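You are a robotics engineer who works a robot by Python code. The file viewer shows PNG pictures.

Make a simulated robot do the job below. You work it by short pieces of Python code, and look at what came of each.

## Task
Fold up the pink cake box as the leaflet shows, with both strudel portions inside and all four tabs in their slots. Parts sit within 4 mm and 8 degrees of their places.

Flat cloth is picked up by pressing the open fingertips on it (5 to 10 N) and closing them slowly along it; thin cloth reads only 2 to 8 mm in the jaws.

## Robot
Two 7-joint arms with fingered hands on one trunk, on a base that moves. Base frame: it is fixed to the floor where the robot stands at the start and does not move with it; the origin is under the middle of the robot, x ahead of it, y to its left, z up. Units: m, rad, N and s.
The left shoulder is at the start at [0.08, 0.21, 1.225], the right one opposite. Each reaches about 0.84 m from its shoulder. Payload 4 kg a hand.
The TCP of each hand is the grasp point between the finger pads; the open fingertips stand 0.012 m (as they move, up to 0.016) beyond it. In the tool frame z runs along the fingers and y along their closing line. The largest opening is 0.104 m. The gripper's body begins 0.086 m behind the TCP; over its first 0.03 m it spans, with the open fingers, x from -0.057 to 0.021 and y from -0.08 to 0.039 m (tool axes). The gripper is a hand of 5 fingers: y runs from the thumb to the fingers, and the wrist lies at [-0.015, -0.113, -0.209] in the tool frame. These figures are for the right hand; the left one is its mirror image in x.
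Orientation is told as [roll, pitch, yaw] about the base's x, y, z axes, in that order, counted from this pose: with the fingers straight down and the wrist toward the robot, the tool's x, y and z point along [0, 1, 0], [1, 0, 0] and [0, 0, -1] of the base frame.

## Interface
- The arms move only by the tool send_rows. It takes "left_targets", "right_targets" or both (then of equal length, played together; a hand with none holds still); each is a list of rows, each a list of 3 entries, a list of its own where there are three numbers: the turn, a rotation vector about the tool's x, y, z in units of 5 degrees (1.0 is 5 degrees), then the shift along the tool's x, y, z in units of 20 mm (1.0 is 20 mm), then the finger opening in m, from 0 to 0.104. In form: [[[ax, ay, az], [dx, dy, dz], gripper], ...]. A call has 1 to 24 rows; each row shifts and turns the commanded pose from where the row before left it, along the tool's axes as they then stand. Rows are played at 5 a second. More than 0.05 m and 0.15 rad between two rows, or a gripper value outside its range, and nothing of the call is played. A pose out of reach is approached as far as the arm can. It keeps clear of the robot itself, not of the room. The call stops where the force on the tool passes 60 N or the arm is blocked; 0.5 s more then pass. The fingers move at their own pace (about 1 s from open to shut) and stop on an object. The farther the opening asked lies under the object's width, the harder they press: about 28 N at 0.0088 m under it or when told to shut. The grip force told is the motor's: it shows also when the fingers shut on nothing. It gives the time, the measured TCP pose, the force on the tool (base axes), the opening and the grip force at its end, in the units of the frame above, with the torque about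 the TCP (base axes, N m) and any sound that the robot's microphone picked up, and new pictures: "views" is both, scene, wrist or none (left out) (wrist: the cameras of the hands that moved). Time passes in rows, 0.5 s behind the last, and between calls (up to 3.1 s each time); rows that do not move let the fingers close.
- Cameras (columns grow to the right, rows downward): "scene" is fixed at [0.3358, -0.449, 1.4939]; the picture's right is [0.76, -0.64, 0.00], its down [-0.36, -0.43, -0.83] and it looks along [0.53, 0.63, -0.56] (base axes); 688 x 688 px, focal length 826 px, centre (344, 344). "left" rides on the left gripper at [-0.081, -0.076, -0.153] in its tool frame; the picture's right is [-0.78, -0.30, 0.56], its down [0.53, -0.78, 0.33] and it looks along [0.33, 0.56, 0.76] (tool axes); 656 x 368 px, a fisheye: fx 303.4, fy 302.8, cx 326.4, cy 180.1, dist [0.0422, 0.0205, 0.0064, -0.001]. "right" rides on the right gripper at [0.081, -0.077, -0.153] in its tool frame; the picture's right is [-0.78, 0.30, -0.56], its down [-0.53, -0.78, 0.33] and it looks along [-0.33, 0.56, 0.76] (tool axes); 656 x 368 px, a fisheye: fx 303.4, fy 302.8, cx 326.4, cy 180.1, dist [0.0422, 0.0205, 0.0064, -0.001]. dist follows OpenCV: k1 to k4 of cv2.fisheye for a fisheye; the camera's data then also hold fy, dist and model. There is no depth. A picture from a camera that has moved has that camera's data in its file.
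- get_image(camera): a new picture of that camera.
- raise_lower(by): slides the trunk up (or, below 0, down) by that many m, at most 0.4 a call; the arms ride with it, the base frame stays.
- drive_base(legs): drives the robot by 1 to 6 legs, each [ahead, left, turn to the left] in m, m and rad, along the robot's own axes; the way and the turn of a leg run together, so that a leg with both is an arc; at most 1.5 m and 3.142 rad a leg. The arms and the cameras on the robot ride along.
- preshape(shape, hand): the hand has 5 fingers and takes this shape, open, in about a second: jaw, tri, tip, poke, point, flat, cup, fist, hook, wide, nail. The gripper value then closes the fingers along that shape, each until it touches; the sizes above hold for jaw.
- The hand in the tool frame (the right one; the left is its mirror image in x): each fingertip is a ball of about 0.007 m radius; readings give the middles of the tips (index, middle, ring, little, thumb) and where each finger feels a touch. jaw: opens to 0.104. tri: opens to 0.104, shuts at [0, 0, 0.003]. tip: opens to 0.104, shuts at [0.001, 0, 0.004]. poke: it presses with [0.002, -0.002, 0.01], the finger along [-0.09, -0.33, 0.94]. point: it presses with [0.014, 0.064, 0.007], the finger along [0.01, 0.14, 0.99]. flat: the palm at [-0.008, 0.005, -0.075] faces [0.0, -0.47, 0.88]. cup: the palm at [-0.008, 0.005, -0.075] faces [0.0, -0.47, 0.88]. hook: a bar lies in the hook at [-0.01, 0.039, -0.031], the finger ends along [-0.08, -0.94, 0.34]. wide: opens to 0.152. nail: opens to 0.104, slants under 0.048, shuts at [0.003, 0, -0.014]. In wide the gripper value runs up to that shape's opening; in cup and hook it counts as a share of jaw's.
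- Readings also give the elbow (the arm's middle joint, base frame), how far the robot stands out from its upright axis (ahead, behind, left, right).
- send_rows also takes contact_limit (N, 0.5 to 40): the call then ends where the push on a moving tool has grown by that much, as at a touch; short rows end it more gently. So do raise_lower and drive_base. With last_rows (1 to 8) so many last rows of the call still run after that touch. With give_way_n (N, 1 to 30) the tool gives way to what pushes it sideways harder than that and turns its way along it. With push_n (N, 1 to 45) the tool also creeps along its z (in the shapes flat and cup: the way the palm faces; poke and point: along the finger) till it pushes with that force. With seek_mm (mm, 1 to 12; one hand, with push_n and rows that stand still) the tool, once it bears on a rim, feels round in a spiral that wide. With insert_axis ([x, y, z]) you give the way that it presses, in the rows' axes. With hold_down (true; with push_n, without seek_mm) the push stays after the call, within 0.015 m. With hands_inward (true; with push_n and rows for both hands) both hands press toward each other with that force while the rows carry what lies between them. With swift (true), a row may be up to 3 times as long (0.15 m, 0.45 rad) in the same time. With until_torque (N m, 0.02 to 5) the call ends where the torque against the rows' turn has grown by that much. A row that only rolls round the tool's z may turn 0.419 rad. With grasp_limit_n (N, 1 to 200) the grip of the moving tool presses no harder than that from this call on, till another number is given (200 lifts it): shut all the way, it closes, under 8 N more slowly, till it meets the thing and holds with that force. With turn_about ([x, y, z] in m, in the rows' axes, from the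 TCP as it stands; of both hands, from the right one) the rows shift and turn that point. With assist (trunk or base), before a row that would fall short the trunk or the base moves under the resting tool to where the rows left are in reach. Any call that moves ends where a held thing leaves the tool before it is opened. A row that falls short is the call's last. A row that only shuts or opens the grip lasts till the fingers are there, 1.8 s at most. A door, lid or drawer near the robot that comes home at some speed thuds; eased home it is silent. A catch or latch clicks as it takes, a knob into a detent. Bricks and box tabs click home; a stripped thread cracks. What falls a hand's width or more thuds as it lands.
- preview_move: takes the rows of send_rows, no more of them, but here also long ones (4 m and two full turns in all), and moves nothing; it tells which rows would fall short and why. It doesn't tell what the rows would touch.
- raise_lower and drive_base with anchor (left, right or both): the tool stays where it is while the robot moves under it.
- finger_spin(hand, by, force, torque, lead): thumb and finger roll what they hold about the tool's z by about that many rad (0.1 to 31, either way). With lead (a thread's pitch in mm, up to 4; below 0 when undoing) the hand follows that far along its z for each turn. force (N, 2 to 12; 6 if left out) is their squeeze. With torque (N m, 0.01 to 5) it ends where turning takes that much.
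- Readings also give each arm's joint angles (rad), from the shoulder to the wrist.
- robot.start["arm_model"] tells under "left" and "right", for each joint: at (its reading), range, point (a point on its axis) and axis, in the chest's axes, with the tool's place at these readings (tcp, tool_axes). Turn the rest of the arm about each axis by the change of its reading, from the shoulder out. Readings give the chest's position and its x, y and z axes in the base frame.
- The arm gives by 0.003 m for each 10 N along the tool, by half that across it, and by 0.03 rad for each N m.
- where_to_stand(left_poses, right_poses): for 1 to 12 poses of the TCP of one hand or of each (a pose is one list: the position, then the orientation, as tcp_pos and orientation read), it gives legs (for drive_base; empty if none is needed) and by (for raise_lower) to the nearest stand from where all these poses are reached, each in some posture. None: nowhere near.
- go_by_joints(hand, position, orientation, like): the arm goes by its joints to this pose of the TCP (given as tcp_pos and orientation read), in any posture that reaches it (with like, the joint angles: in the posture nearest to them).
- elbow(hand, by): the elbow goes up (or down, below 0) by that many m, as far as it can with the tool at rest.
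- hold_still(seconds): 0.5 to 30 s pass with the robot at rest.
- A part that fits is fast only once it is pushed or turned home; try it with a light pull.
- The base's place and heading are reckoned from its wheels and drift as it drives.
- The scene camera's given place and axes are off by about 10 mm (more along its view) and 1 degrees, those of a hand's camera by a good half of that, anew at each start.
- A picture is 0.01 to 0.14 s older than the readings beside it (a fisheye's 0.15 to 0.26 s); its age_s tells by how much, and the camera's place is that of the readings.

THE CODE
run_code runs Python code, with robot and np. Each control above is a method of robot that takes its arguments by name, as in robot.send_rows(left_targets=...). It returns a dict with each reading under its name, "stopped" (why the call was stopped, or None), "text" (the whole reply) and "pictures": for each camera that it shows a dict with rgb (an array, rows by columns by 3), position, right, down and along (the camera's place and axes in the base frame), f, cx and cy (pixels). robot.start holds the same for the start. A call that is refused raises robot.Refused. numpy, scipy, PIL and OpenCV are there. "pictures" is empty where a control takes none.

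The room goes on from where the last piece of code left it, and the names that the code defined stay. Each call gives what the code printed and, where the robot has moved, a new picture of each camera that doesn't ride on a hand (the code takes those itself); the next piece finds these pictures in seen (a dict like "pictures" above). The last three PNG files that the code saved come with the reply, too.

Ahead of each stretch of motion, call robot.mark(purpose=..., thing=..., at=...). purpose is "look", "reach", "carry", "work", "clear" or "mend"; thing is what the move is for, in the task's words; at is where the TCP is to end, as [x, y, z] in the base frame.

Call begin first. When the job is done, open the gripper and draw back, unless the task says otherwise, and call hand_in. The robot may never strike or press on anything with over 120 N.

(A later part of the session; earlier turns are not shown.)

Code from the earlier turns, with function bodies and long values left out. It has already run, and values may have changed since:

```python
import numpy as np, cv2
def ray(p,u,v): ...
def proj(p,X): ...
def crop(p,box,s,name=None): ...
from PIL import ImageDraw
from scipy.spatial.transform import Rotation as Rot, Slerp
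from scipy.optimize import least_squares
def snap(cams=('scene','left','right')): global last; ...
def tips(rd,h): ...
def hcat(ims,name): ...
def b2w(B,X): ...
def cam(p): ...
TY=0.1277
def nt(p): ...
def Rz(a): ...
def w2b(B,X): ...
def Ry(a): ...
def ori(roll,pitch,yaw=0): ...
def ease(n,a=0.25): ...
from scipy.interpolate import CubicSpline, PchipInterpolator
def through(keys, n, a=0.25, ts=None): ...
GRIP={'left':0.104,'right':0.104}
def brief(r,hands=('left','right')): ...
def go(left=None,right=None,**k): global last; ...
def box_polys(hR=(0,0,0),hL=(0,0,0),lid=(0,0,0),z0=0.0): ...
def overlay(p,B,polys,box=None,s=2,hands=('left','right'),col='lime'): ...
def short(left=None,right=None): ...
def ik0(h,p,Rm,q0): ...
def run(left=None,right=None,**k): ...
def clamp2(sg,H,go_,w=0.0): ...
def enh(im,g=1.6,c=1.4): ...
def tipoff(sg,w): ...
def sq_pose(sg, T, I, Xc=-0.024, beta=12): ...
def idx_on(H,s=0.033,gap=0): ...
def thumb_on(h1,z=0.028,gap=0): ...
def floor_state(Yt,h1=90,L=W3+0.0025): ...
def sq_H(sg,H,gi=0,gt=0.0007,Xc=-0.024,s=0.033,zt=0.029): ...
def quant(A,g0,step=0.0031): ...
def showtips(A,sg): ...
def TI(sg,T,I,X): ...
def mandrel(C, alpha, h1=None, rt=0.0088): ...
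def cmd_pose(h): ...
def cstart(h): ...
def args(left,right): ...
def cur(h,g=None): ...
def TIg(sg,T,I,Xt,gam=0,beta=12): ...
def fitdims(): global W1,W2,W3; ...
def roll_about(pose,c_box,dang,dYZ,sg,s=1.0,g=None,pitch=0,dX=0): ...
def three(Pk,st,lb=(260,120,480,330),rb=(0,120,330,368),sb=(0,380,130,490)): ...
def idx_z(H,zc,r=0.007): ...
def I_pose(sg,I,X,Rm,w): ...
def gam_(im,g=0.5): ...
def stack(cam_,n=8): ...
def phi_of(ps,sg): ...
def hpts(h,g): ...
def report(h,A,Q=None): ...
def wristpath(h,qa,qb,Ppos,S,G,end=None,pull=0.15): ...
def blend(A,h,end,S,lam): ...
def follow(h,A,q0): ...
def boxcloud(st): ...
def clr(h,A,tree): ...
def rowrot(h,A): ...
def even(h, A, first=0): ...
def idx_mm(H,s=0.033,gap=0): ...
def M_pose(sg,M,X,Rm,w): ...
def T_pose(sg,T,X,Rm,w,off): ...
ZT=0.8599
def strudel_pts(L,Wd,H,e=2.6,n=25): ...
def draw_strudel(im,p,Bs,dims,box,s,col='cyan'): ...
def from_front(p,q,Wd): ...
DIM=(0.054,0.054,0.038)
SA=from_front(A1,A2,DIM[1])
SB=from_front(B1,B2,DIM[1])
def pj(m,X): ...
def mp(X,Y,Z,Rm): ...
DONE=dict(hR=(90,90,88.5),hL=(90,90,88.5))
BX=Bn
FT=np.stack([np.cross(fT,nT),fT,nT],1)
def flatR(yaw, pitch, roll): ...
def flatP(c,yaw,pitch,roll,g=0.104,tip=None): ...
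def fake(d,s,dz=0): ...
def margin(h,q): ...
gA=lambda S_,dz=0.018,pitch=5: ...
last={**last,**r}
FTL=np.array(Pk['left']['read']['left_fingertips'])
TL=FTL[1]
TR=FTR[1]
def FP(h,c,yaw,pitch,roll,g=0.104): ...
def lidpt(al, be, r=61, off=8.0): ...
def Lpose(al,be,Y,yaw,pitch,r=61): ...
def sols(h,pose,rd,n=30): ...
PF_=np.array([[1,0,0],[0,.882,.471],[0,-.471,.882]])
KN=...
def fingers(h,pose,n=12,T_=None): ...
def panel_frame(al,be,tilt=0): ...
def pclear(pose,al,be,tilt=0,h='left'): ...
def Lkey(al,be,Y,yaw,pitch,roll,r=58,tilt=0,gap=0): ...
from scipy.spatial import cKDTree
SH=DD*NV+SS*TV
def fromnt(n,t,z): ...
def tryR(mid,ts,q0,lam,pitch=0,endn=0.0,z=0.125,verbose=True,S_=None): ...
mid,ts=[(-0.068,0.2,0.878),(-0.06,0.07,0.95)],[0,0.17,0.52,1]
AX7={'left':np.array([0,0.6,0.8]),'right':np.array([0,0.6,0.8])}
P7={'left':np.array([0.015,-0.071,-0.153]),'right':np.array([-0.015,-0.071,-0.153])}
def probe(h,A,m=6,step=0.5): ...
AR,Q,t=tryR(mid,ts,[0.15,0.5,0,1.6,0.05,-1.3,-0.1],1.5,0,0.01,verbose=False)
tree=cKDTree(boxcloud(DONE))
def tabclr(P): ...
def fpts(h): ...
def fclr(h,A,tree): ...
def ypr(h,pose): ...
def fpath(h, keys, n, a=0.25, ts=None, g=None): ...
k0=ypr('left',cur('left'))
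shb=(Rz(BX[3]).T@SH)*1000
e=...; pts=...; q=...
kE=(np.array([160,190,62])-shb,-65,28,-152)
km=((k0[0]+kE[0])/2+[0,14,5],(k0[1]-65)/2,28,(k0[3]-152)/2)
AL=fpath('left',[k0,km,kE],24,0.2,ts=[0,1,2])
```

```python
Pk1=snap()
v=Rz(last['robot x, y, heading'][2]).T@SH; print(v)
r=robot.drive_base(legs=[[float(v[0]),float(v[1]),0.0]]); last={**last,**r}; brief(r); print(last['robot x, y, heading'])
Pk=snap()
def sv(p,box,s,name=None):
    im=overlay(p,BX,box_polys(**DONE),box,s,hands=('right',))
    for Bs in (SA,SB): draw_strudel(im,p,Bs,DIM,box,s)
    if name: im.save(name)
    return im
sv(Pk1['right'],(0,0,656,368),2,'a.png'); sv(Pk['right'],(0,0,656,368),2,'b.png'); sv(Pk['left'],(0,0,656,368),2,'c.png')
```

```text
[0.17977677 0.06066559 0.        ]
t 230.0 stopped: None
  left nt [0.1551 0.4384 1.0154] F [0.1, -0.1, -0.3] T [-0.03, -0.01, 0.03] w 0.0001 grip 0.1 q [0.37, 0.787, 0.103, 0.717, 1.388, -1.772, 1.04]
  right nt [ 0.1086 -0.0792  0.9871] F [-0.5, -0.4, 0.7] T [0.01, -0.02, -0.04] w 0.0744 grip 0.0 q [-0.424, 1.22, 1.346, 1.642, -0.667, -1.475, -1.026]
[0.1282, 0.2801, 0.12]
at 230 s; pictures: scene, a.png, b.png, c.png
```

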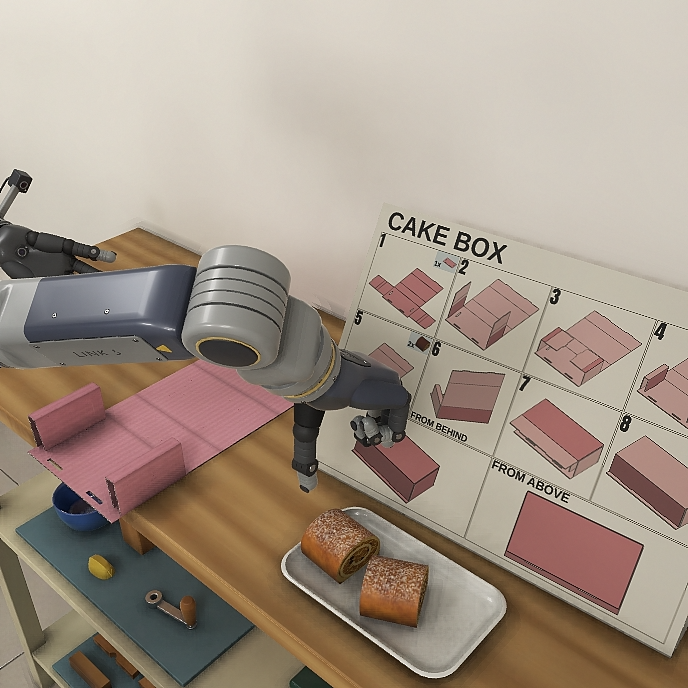

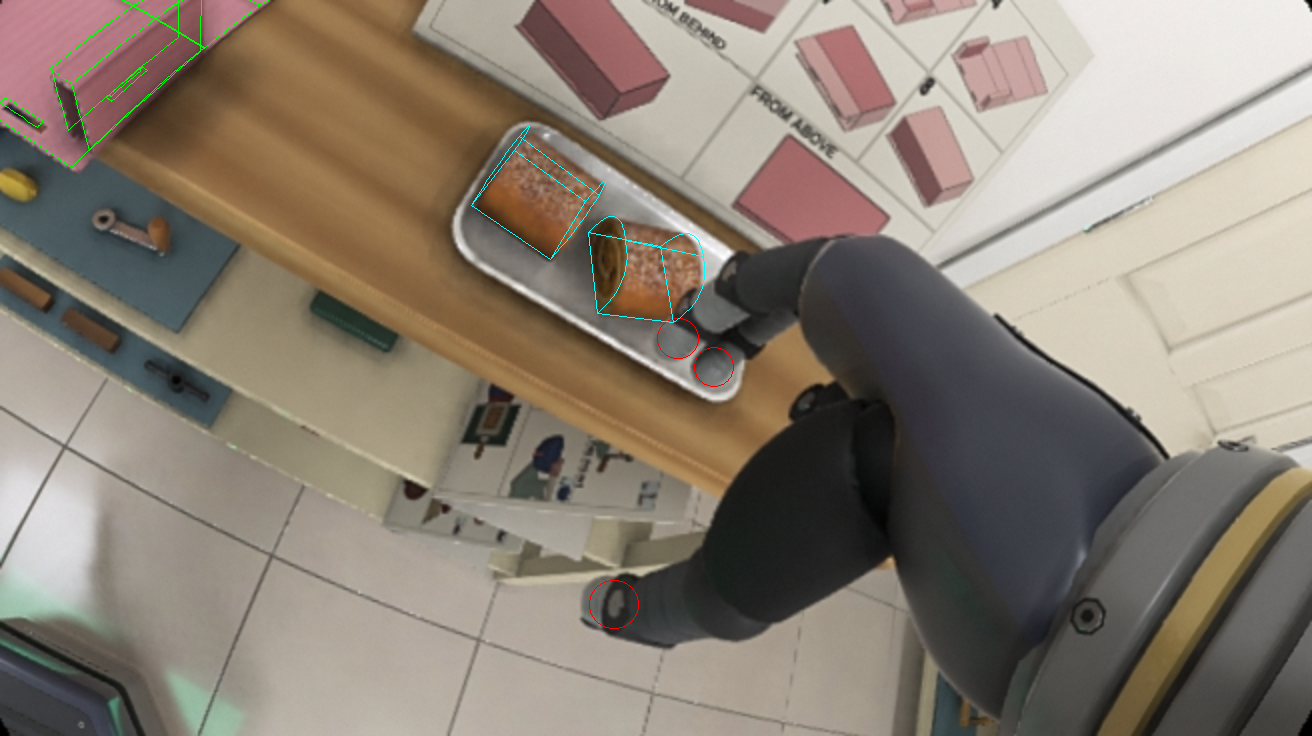

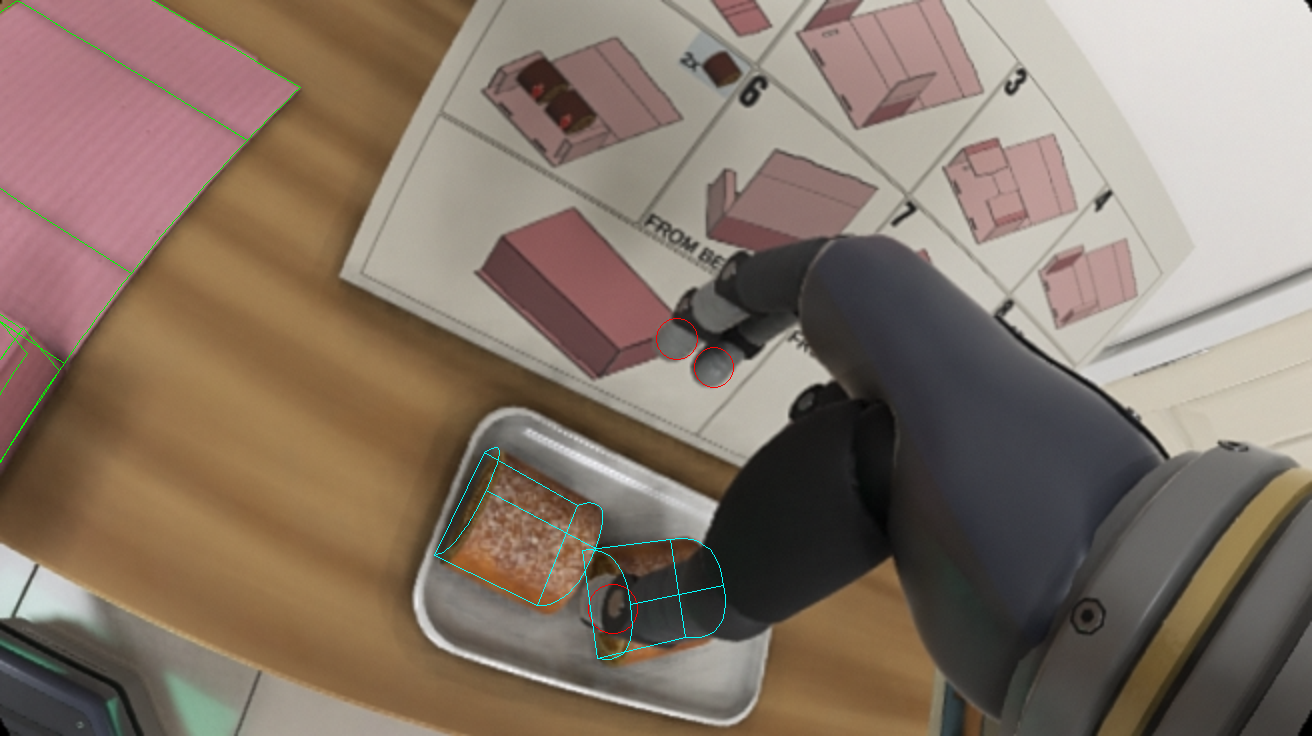

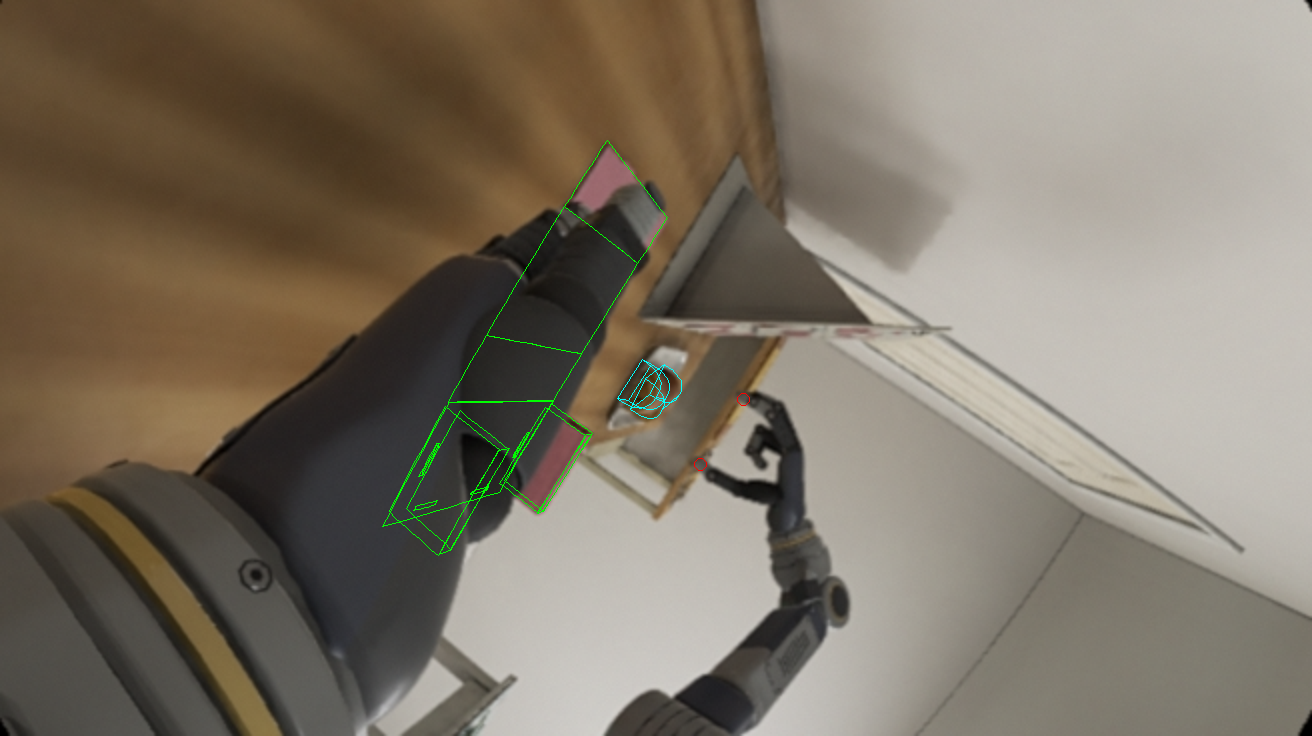

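```python
PS=stack('right',6)
print(type(PS), PS.keys() if isinstance(PS,dict) else PS.shape)
hcat([sv(Pk1['right'],(220,50,380,180),5),sv(Pk['scene'],(280,490,450,640),5)],'a.png')
sv(PS,(195,195,395,368),6,'b.png')
hcat([enh(crop(PS,(230,5,385,95),8))],'c.png')
```

```text
<class 'dict'> dict_keys(['position', 'right', 'down', 'along', 'f', 'cx', 'cy', 'fy', 'dist', 'model', 'age_s', 'rgb', 'cam', 'read'])
at 230 s; pictures: a.png, b.png, c.png
```

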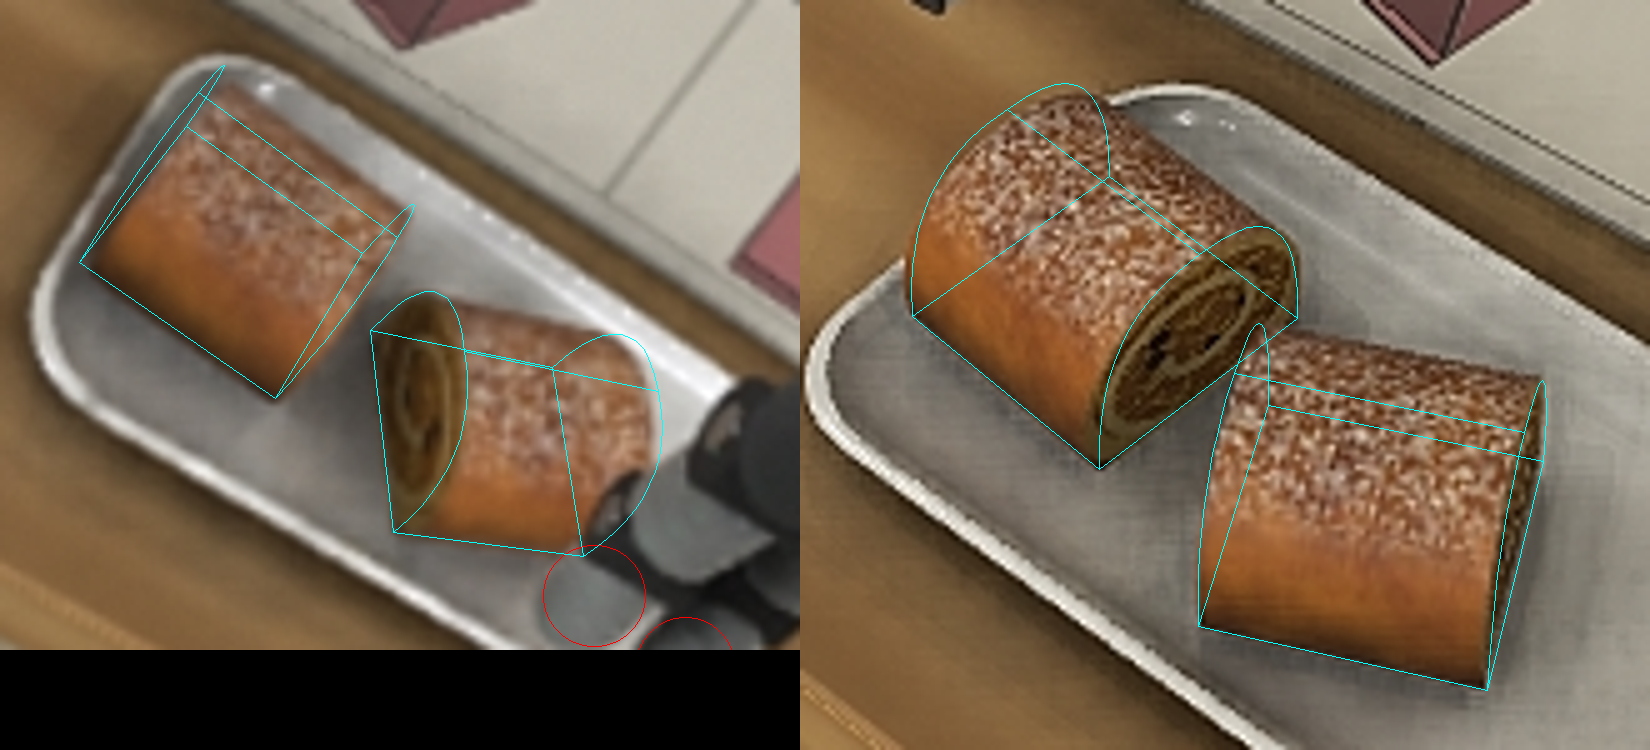

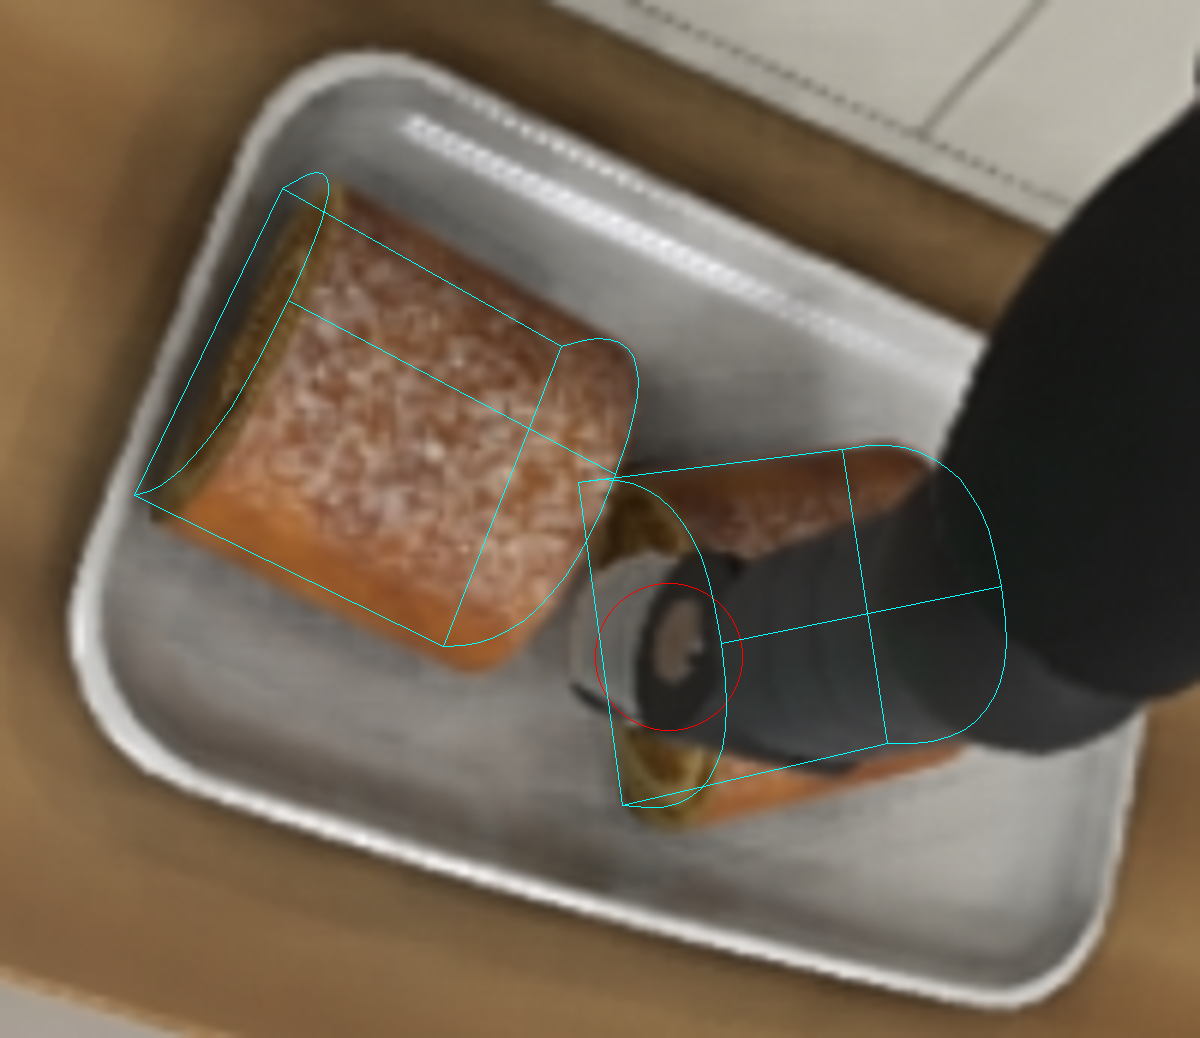

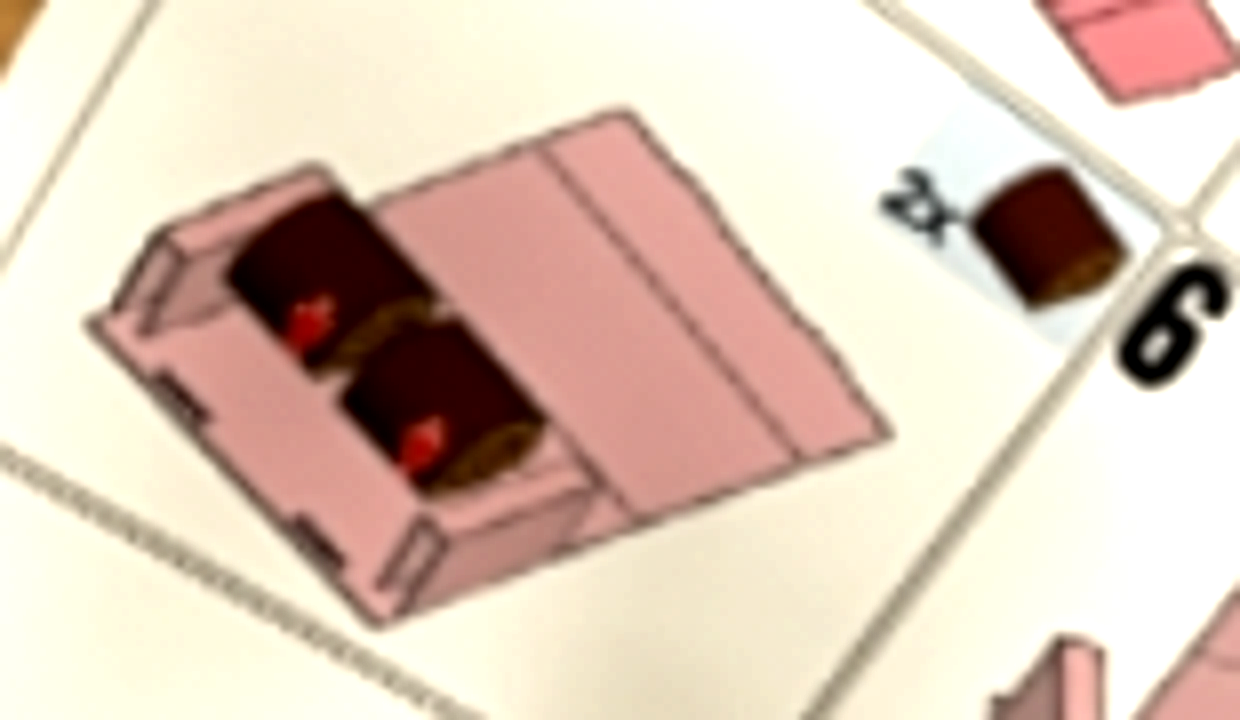

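```python
cS=cam(PS)
def und(u,v):
    d_=ray(cS,230+u/8,5+v/8); d_=d_[1] if isinstance(d_,tuple) else d_
    return d_
obs=[((-55,84,0),(85,322)),((-55,-84,0),(381,630)),((234.5,84,0),(625,107)),((234.5,-84,0),(893,433)),((187,84,0),(540,147)),((187,-84,0),(803,462)),((95,84,0),(370,212)),((95,-84,0),(645,520)),
((-42.8,85,47),(163,230)),((42.8,85,47),(318,162)),((-42.8,-85,47),(448,540)),((42.8,-85,47),(595,485)),((-45.5,40,0),(181,396)),((-45.5,-40,0),(319,540))]
a_=und(500,380); e1=np.cross(a_,[0,0,1.]); e1/=np.linalg.norm(e1); e2=np.cross(a_,e1)
def pl(u,v): d_=und(u,v); return np.array([d_@e1,d_@e2])/(d_@a_)*1000
X_=np.array([o[0] for o in obs],float); U_=np.array([pl(*o[1]) for o in obs])
def pj(x,X): Xh=np.c_[np.atleast_2d(X)/100,np.ones(len(np.atleast_2d(X)))]; return (Xh@x[:8].reshape(2,4).T)/(1+Xh[:,:3]@x[8:])[:,None]
s_=least_squares(lambda x:np.r_[(pj(x,X_)-U_).ravel(),x[10]*10],np.r_[np.zeros(11)]); print('rms',s_.fun.std().round(2),s_.x.round(3))
so=[(228,275),(318,378),(435,305),(340,400),(432,497),(545,425)]; Us=np.array([pl(*o) for o in so])
def sp(y):
    X0,Yc,z,L,W=y; return np.array([[X0-W/2,Yc+L/2,z],[X0-W/2,Yc-L/2,z],[X0+W/2,Yc-L/2,z],[X0-W/2,-Yc+L/2,z],[X0-W/2,-Yc-L/2,z],[X0+W/2,-Yc-L/2,z]])
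s2=least_squares(lambda y:(pj(s_.x,sp(y))-Us).ravel(),[0,31,20,54,54]); print('X0,Yc,z,L,W',s2.x.round(1),s2.fun.std().round(2))
for tip in ((297,352),(405,472)):
    s3=least_squares(lambda y:(pj(s_.x,[y[0],y[1],0])-pl(*tip)).ravel(),[0,0]); print('arrow tip on floor',s3.x.round(1))
```

```text
rms 1.01 [ 4.1084e+01 -9.8524e+01 -9.1000e+00 -3.9333e+01 -6.6162e+01 -2.0821e+01
 -7.8439e+01  5.6782e+01  6.0000e-03 -1.4000e-02  3.6000e-02]
X0,Yc,z,L,W [ 5.9 33.3 44.  49.4 70.2] 3.01
arrow tip on floor [15.6 38.9]
arrow tip on floor [ 14.8 -25.4]
at 230 s; pictures: none, as the robot has not moved
```

```python
im=overlay(PS,BX,box_polys(**DONE),(0,0,170,240),5,hands=()); im2=enh(crop(PS,(0,0,170,240),5),1.0,1.5); hcat([im,im2],'a.png')
def sec(Wd,H,zb=0.012,wb=0.050,e=2.2,n=14):
    a=np.linspace(0,np.pi/2,n); up=np.stack([Wd/2*np.cos(a)**(2/e),zb+(H-zb)*np.sin(a)**(2/e)],1)
    s=np.linspace(1,0,5)[:-1]; lo=np.stack([Wd/2-(Wd-wb)/2*s**2,zb*(1-s)],1); half=np.vstack([lo,up]); return np.vstack([half,(half*[-1,1])[::-1][1:]])
def spts(L,Wd,H,**k):
    c=sec(Wd,H,**k); return np.c_[c[:,0],np.full(len(c),L/2),c[:,1]],np.c_[c[:,0],np.full(len(c),-L/2),c[:,1]]
def dpoly(U,P,closed=True):
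    A_=P if not closed else np.vstack([P,P[:1]]); a=A_[:-1][None]; b=A_[1:][None]; u=U[:,None]; t=np.clip(((u-a)*(b-a)).sum(2)/(((b-a)**2).sum(2)+1e-12),0,1)
    d=np.linalg.norm(u-a-t[...,None]*(b-a),axis=2); j=d.argmin(1); i=np.arange(len(U)); e=(b-a)[0,j]; w=U-a[0,j]; return d[i,j]*np.sign(e[:,0]*w[:,1]-e[:,1]*w[:,0])
from scipy.spatial import ConvexHull
def sres(c,T_,dims,o,k={}):
    a,b=spts(*dims,**k); ua=proj(c,T_(a)); ub=proj(c,T_(b)); r=[]
    if 'sil' in o: P=np.vstack([ua,ub]); r.append(dpoly(o['sil'],P[ConvexHull(P).vertices]))
    if 'arcL' in o: r.append(dpoly(o['arcL'],ua,False))
    if 'arcR' in o: r.append(dpoly(o['arcR'],ub,False))
    return np.concatenate(r)
def O(x0,y0,s,**k): return {n:np.array(v,float)/s+[x0,y0] for n,v in k.items()}
oA_ps=O(195,195,6,sil=[(165,527),(250,568),(350,615),(450,664),(350,190),(450,245),(550,300),(610,335),(510,650),(560,590),(636,400),(165,480),(215,375),(270,255)],arcL=[(185,505),(240,435),(290,340),(325,250)])
oA_1=O(220,50,5,sil=[(100,275),(180,335),(260,392),(240,92),(320,148),(395,200),(95,245),(140,180),(200,100),(310,372),(365,290),(405,225)])
oA_s=O(120,490,5,sil=[(906,265),(925,330),(1000,392),(1085,460),(1110,105),(1190,168),(1255,220),(930,190),(975,130),(1040,98),(1299,280),(1150,432),(1220,378)],arcR=[(1098,430),(1112,365),(1150,300),(1200,255),(1255,230)])
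def fitS(views_,B0,dims0,freeD=True):
    n=len(views_)
    def un(x):
        B=B0.copy(); B[[0,1,3]]+=x[:3]*[1e-3,1e-3,1e-2]; return B,np.array(dims0)+x[3:6]*1e-3,x[6:].reshape(n,2)*1e-3
    def res(x):
        B,dm,sh=un(x); r=[]
        for (c,o,sd),s in zip(views_,sh):
            r.append(sres(c,lambda P:b2w(B,P)+np.r_[s,0],dm,o)/0.7); r.append(s/sd)
        r.append(x[3:6]/(5 if freeD else 0.01)); return np.concatenate(r)
    s=least_squares(res,np.zeros(6+2*n)); B,dm,sh=un(s.x); print('nt',nt(B[:3]).round(4),'yaw',np.degrees(B[3]-TY).round(1),'dims',(dm*1000).round(1),'shifts',(sh*1000).round(1).tolist(),'rms',s.fun.std().round(2)); return B,dm
SA2,DM=fitS([(cam(PS),oA_ps,1e-5),(cam(Pk1['right']),oA_1,0.003),(cam(Pk['scene']),oA_s,0.003)],SA,(0.053,0.056,0.038))
print(nt(SA[:3]))
```

```text
nt [ 0.0987 -0.0799  0.8629] yaw -3.6 dims [52.7 56.2 37.8] shifts [[0.0, -0.0], [-1.0, 0.9], [0.3, 0.8]] rms 0.86
[ 0.10097342 -0.07838715  0.8629    ]
at 230 s; pictures: a.png
```

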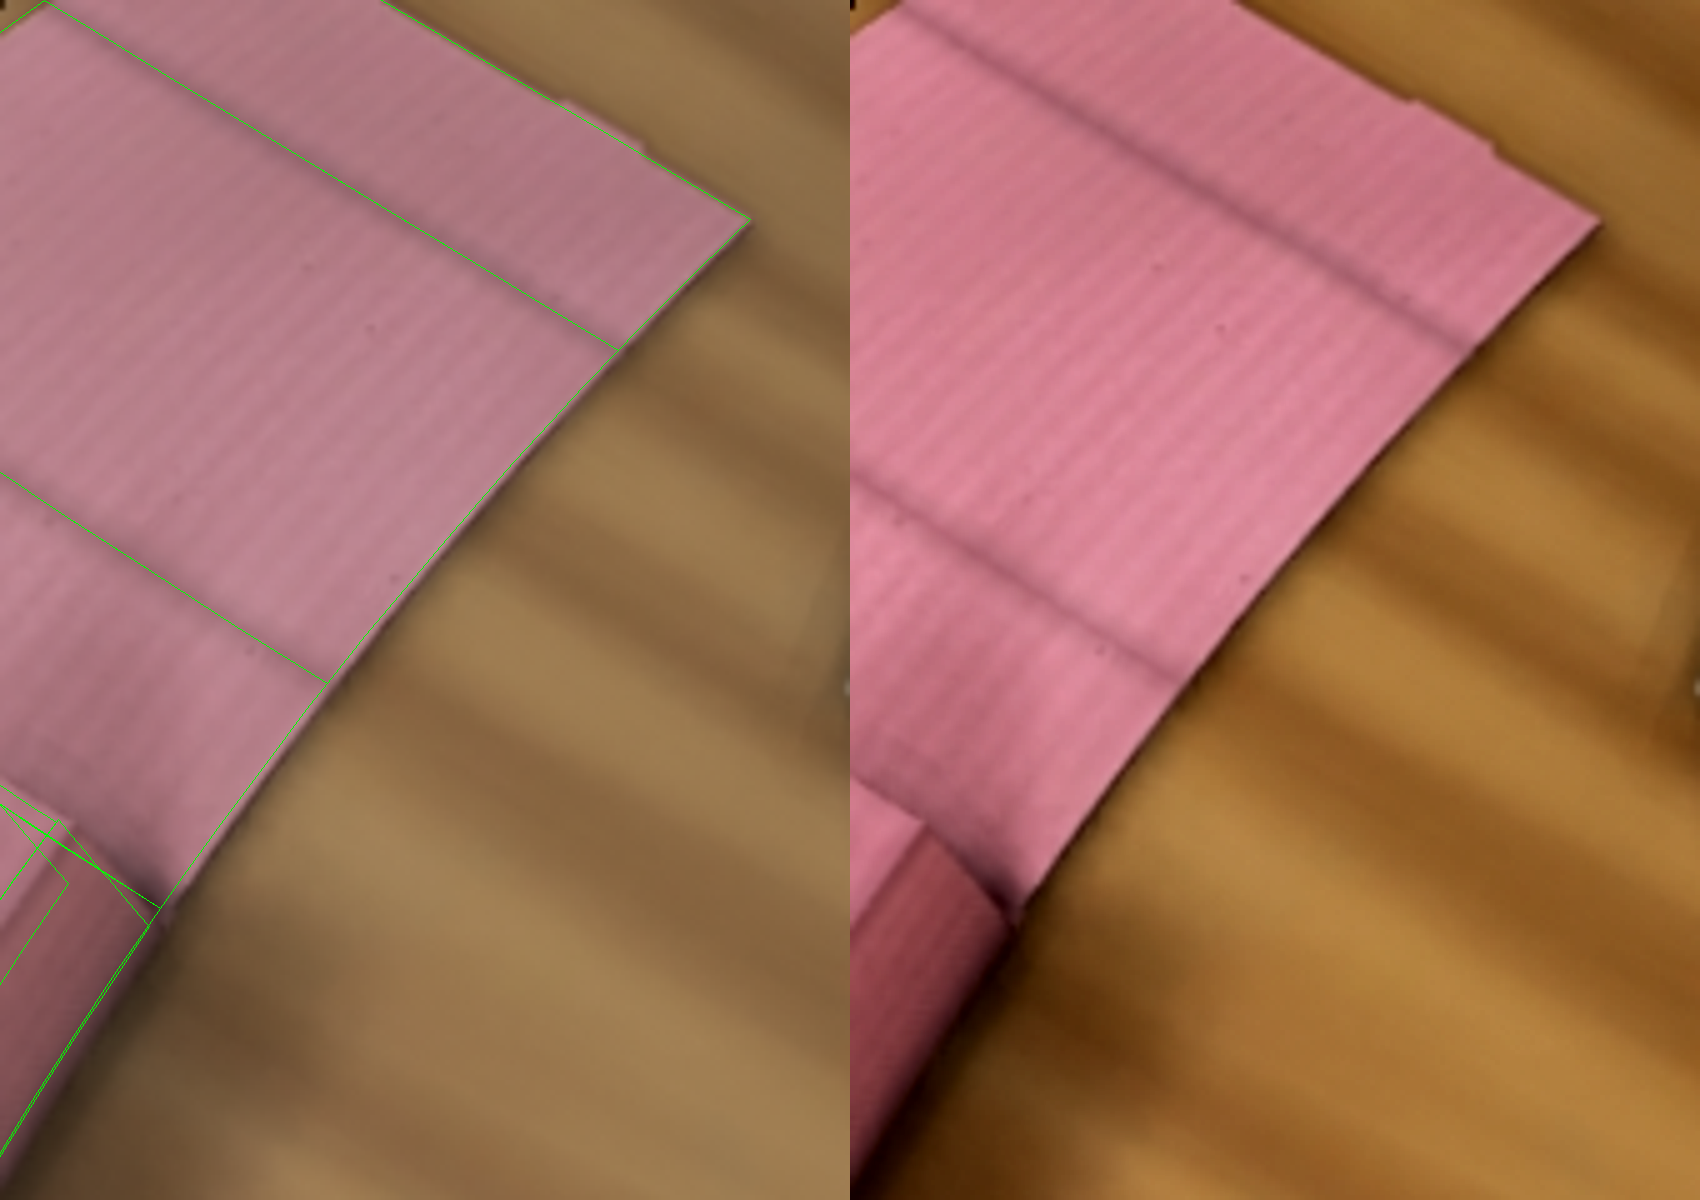

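```python
print(last['right_fingertips'])
SA=SA2; DIM=tuple(DM)
RA=ori(0,0,np.degrees(SA[3])); gp=SA[:3]+[0,0,0.017]+RA@np.array([0.001,0,0])
A=quant(through([cur('right'),(gp+[0,0,0.05],RA,0.0715),(gp,RA,0.0715)],9,0.3),GRIP['right'])
print([round(a[2],4) for a in A])
r=run(right=A)
print(last['right_fingertips'],(w2b(SA,tips(last,'right'))*1000).round(1))
Pk=snap()
def draw2(im,p,Bs,box,s,col='cyan',Tm=None):
    d=ImageDraw.Draw(im); cc=cam(p); a,b=spts(*DIM); T_=Tm or (lambda P:b2w(Bs,P))
    ua=(proj(cc,T_(a))-box[:2])*s; ub=(proj(cc,T_(b))-box[:2])*s
    for u in (ua,ub): d.line([tuple(x) for x in np.vstack([u,u[:1]])],fill=col)
    for i in (0,4,len(a)//2,len(a)-5,len(a)-1): d.line([tuple(ua[i]),tuple(ub[i])],fill=col)
def sv(p,box,s,name=None,L=None):
    im=overlay(p,BX,box_polys(**DONE),box,s,hands=('right',))
    for Bs in (L or (SA,SB)): draw2(im,p,Bs,box,s)
    if name: im.save(name)
    return im
sv(Pk['right'],(180,80,480,368),4,'a.png'); sv(Pk['scene'],(260,450,460,650),5,'b.png')
```

```text
[[0.0095, 0.0452, 0.0032], [-0.0081, 0.0449, 0.0039], [-0.0256, -0.0069, -0.055], [-0.0367, -0.0086, -0.0618], [-0.0002, -0.0462, 0.0028]]
[np.float64(0.076), np.float64(0.076), np.float64(0.076), np.float64(0.0724), np.float64(0.0724), np.float64(0.0724), np.float64(0.0724), np.float64(0.0724), np.float64(0.0724)]
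  right miss mm [-0.1  0.   0.9] deg [ 0.  -0.1 -0.3]
t 232.8 stopped: None
  left nt [0.1552 0.4385 1.0152] F [-0.6, -0.2, 0.6] T [-0.02, 0.01, 0.01] w 0.0001 grip 0.0 q [0.37, 0.789, 0.105, 0.717, 1.388, -1.772, 1.042]
  right nt [ 0.0986 -0.0788  0.8808] F [0.6, -0.1, 0.1] T [0.01, -0.02, 0.0] w 0.0712 grip 0.1 q [-0.475, 1.021, 1.531, 1.583, -0.452, -1.286, -1.094]
  > right joints allow a turn about the tool's z of: [2.967, -2.443]
[[0.0086, 0.0435, 0.0041], [-0.0079, 0.0429, 0.0038], [-0.0256, -0.0069, -0.055], [-0.0367, -0.0086, -0.0618], [0.0, -0.0437, 0.003]] [[ 43.5   9.4  13.9]
 [ 42.8  -7.1  14.2]
 [ -7.2 -24.5  72.9]
 [ -9.  -35.6  79.7]
 [-43.8   1.3  14.8]]
at 233 s; pictures: scene, a.png, b.png
```

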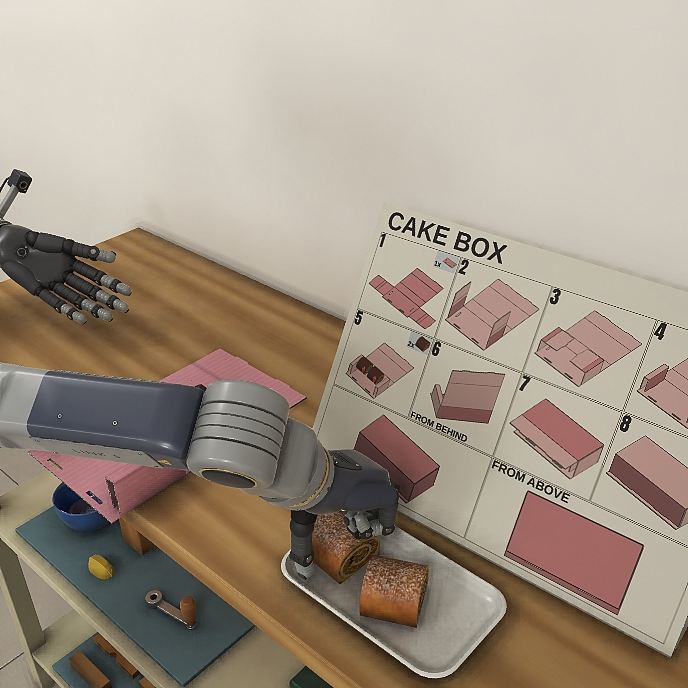

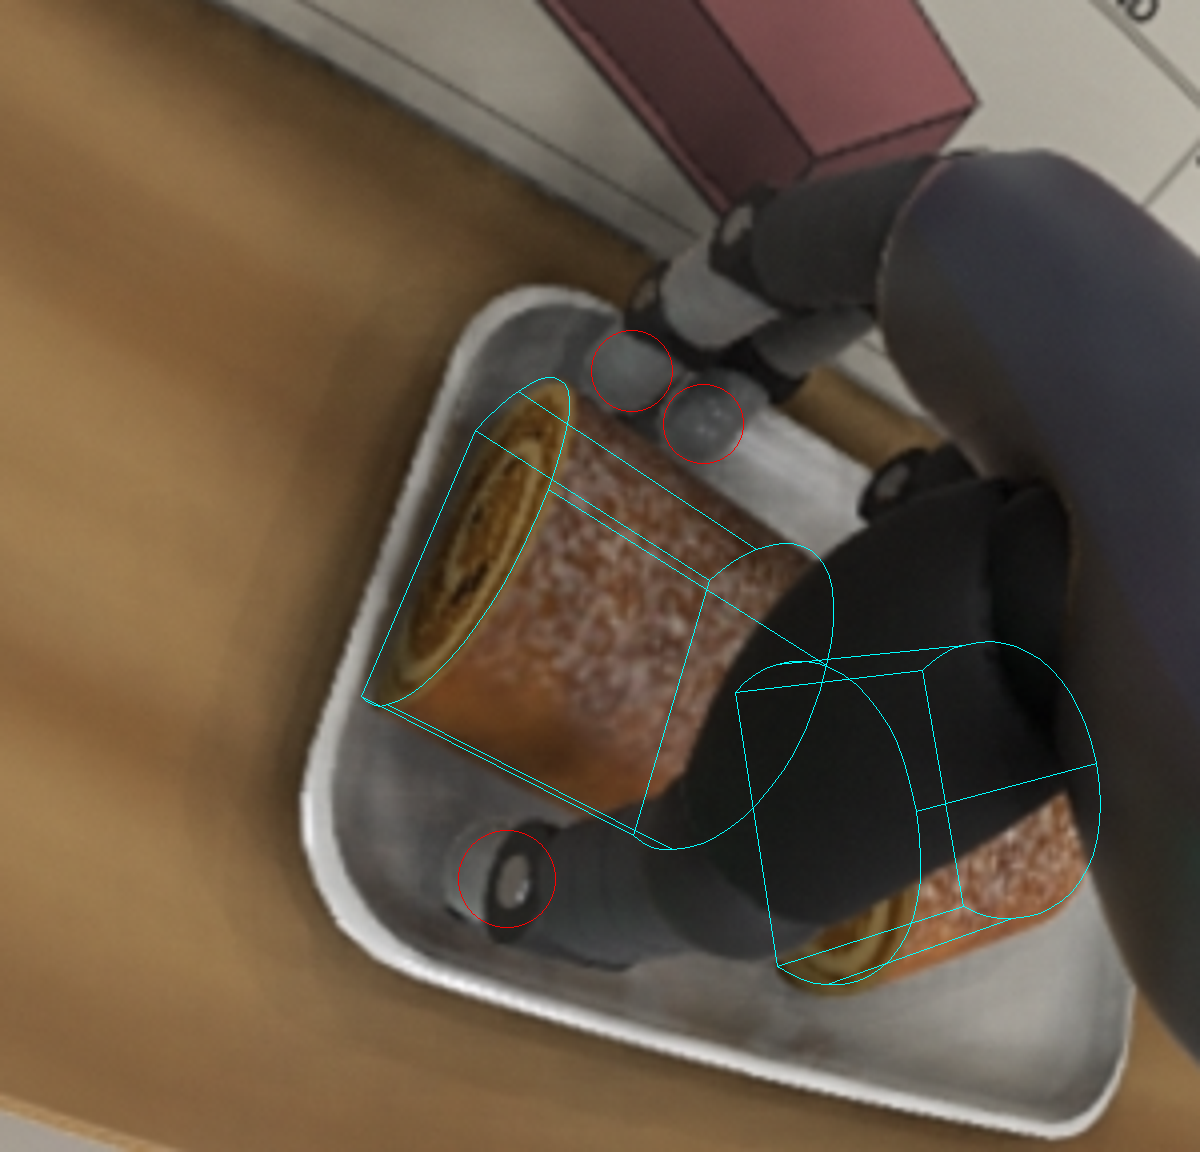

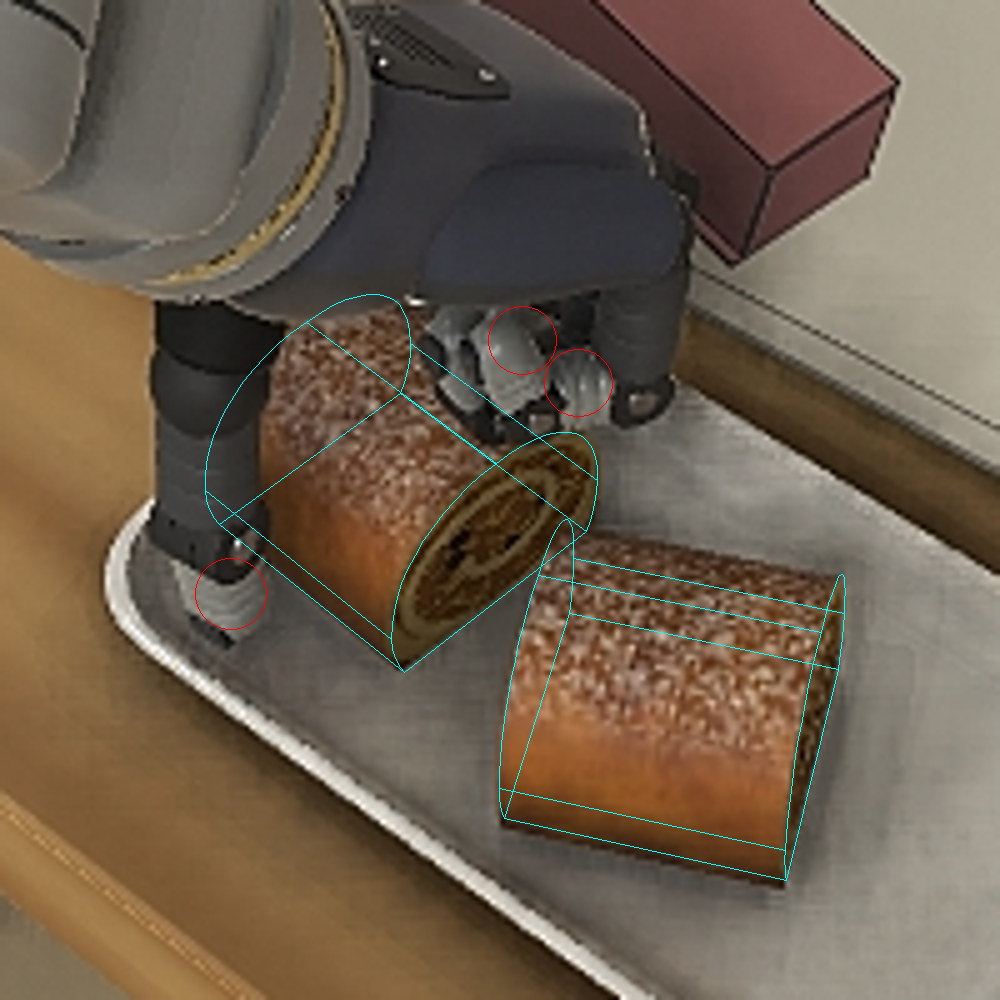

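```python
c0=cur('right')
r=go(right=[(c0[0],c0[1],0.0)],grasp_limit_n=6)
print(last['right_fingertips'])
Pk=snap(('right',)); sv(Pk['right'],(180,80,480,368),4,'a.png')
```

```text
right miss mm [-0.3 -0.4  0.3] deg [0. 0. 0.]
t 234.1 stopped: None
  left nt [0.1551 0.4384 1.0152] F [0.1, 0.2, 0.5] T [0.03, -0.05, 0.01] w 0.0001 grip 0.0 q [0.37, 0.789, 0.105, 0.717, 1.388, -1.772, 1.042]
  right nt [ 0.0984 -0.0788  0.8809] F [-0.1, 0.0, -0.5] T [-0.01, 0.0, -0.01] w 0.0532 grip 5.8 q [-0.475, 1.021, 1.529, 1.583, -0.454, -1.286, -1.094]
  > left_mean force: [0.09, 0.19, -0.08]
  > right_mean force: [0.18, 0.11, -0.08]
  > right_touch: [[0.0085, 0.0277, 0.0043], [-0.0092, 0.0268, 0.0052], -, -, [-0.0003, -0.0299, 0.0044]]
  > right joints allow a turn about the tool's z of: [2.967, -2.443]
[[0.0074, 0.0316, 0.004], [-0.0096, 0.0332, 0.0038], [-0.0252, -0.0072, -0.0564], [-0.0362, -0.0073, -0.0629], [-0.0002, -0.0361, 0.0037]]
at 234 s; pictures: scene, a.png
```

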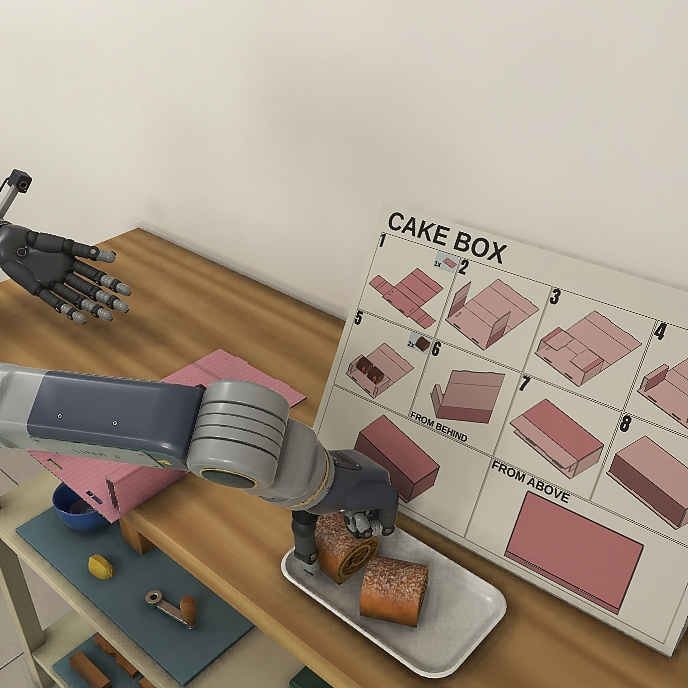

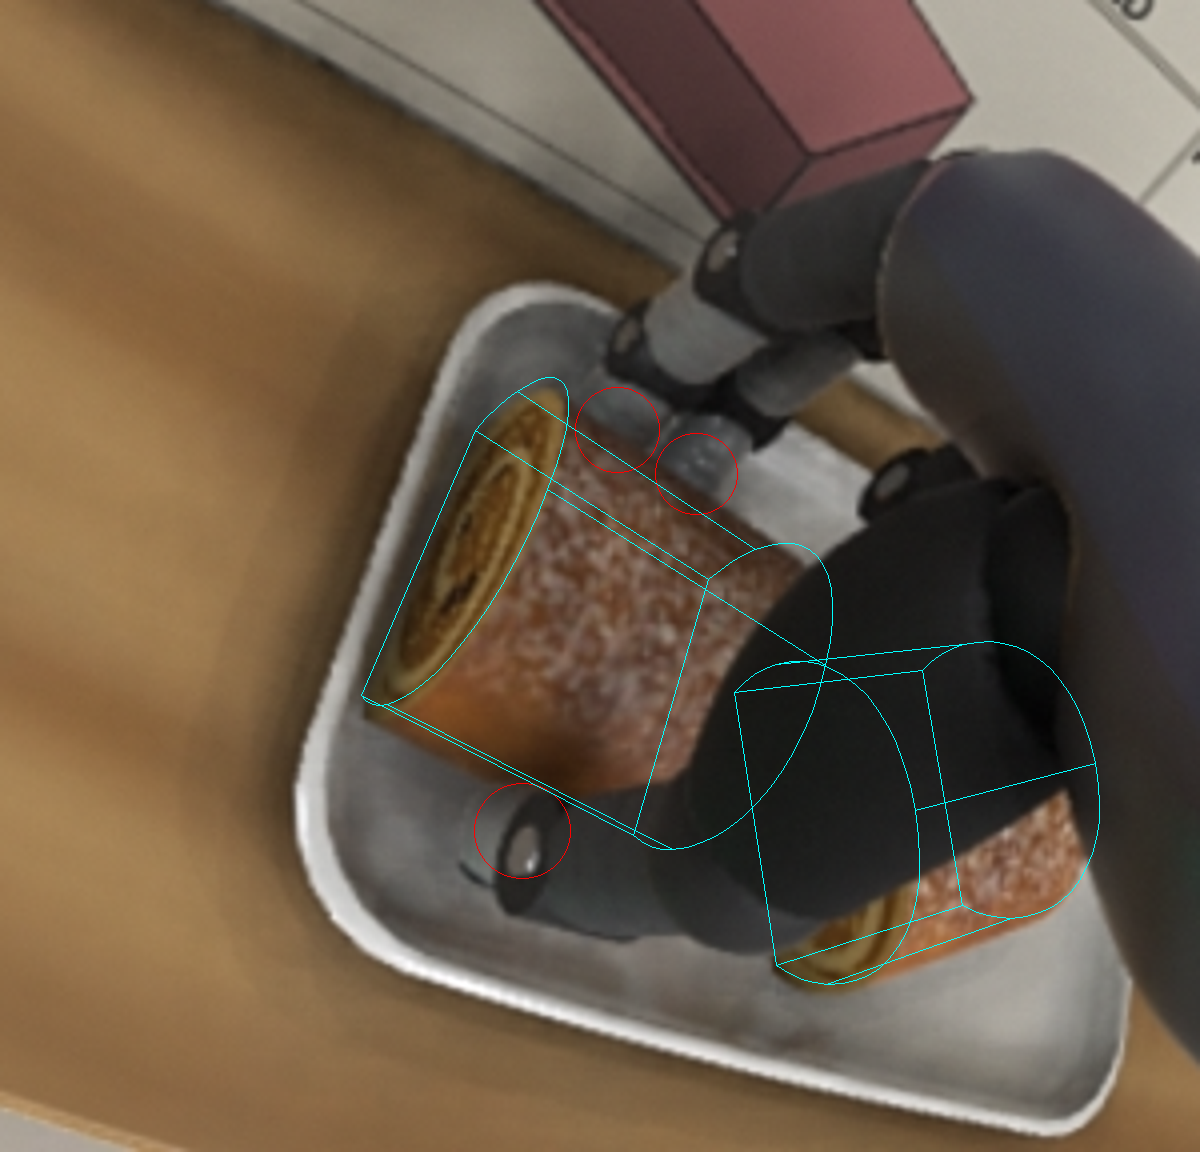

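```python
RB=ori(0,0,np.degrees(BX[3])); tgt=b2w(BX,[0.0017,0.033,0.018]); c0=cur('right')
robot.mark(purpose='carry',thing='strudel portion',at=[float(x) for x in tgt])
pb=w2b(BX,c0[0]); print(pb)
keys=[c0,(c0[0]+[0,0.002,0.035],c0[1],0),(b2w(BX,[0.045,-0.20,0.088]),c0[1],0),(b2w(BX,[0.008,-0.03,0.09]),RB,0),(b2w(BX,[0.002,0.029,0.062]),RB,0),(tgt+[0,0,0.007],RB,0)]
A=through(keys,20,0.22,ts=[0,0.05,0.16,0.33,0.41,0.465])
print(np.array([w2b(BX,a[0])*1000 for a in A]).round())
r=run(right=A)
Pk=snap(); PS=stack('right',4)
SAb=np.r_[b2w(BX,[0,0.032,0.007]),BX[3]]
sv(PS,(0,0,656,368),2.5,'a.png',L=[SAb]); sv(Pk['scene'],(0,340,250,560),4,'b.png',L=[SAb])
```

```text
[ 0.07167929 -0.29341459  0.0193939 ]
[[  72. -293.   25.]
 [  72. -293.   36.]
 [  72. -292.   50.]
 [  71. -287.   62.]
 [  65. -267.   73.]
 [  56. -239.   82.]
 [  48. -210.   87.]
 [  41. -184.   88.]
 [  34. -156.   89.]
 [  27. -127.   89.]
 [  20.  -97.   90.]
 [  15.  -69.   90.]
 [  10.  -43.   90.]
 [   7.  -18.   89.]
 [   4.    7.   80.]
 [   2.   26.   68.]
 [   2.   31.   54.]
 [   2.   32.   41.]
 [   2.   33.   31.]
 [   2.   33.   25.]]
  right miss mm [-1.6 -1.6 -0.6] deg [-0.1  0.2  0.1]
t 238.5 stopped: None
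  left nt [0.1552 0.4389 1.0151] F [-0.2, 0.0, 0.3] T [-0.01, -0.03, -0.01] w 0.0001 grip 0.1 q [0.368, 0.791, 0.103, 0.712, 1.388, -1.77, 1.038]
  right nt [0.0312 0.2476 0.8858] F [0.0, 0.3, -1.2] T [-0.02, -0.02, -0.02] w 0.0526 grip 6.1 q [-1.548, 1.035, 1.628, 1.745, -0.888, -0.981, -0.243]
  > right_touch: [[0.009, 0.0271, 0.0042], [-0.008, 0.0274, 0.0041], -, -, [0.0003, -0.0303, 0.0042]]
  > right joints allow a turn about the tool's z of: [2.793, -2.967]
at 239 s; pictures: scene, a.png, b.png
```

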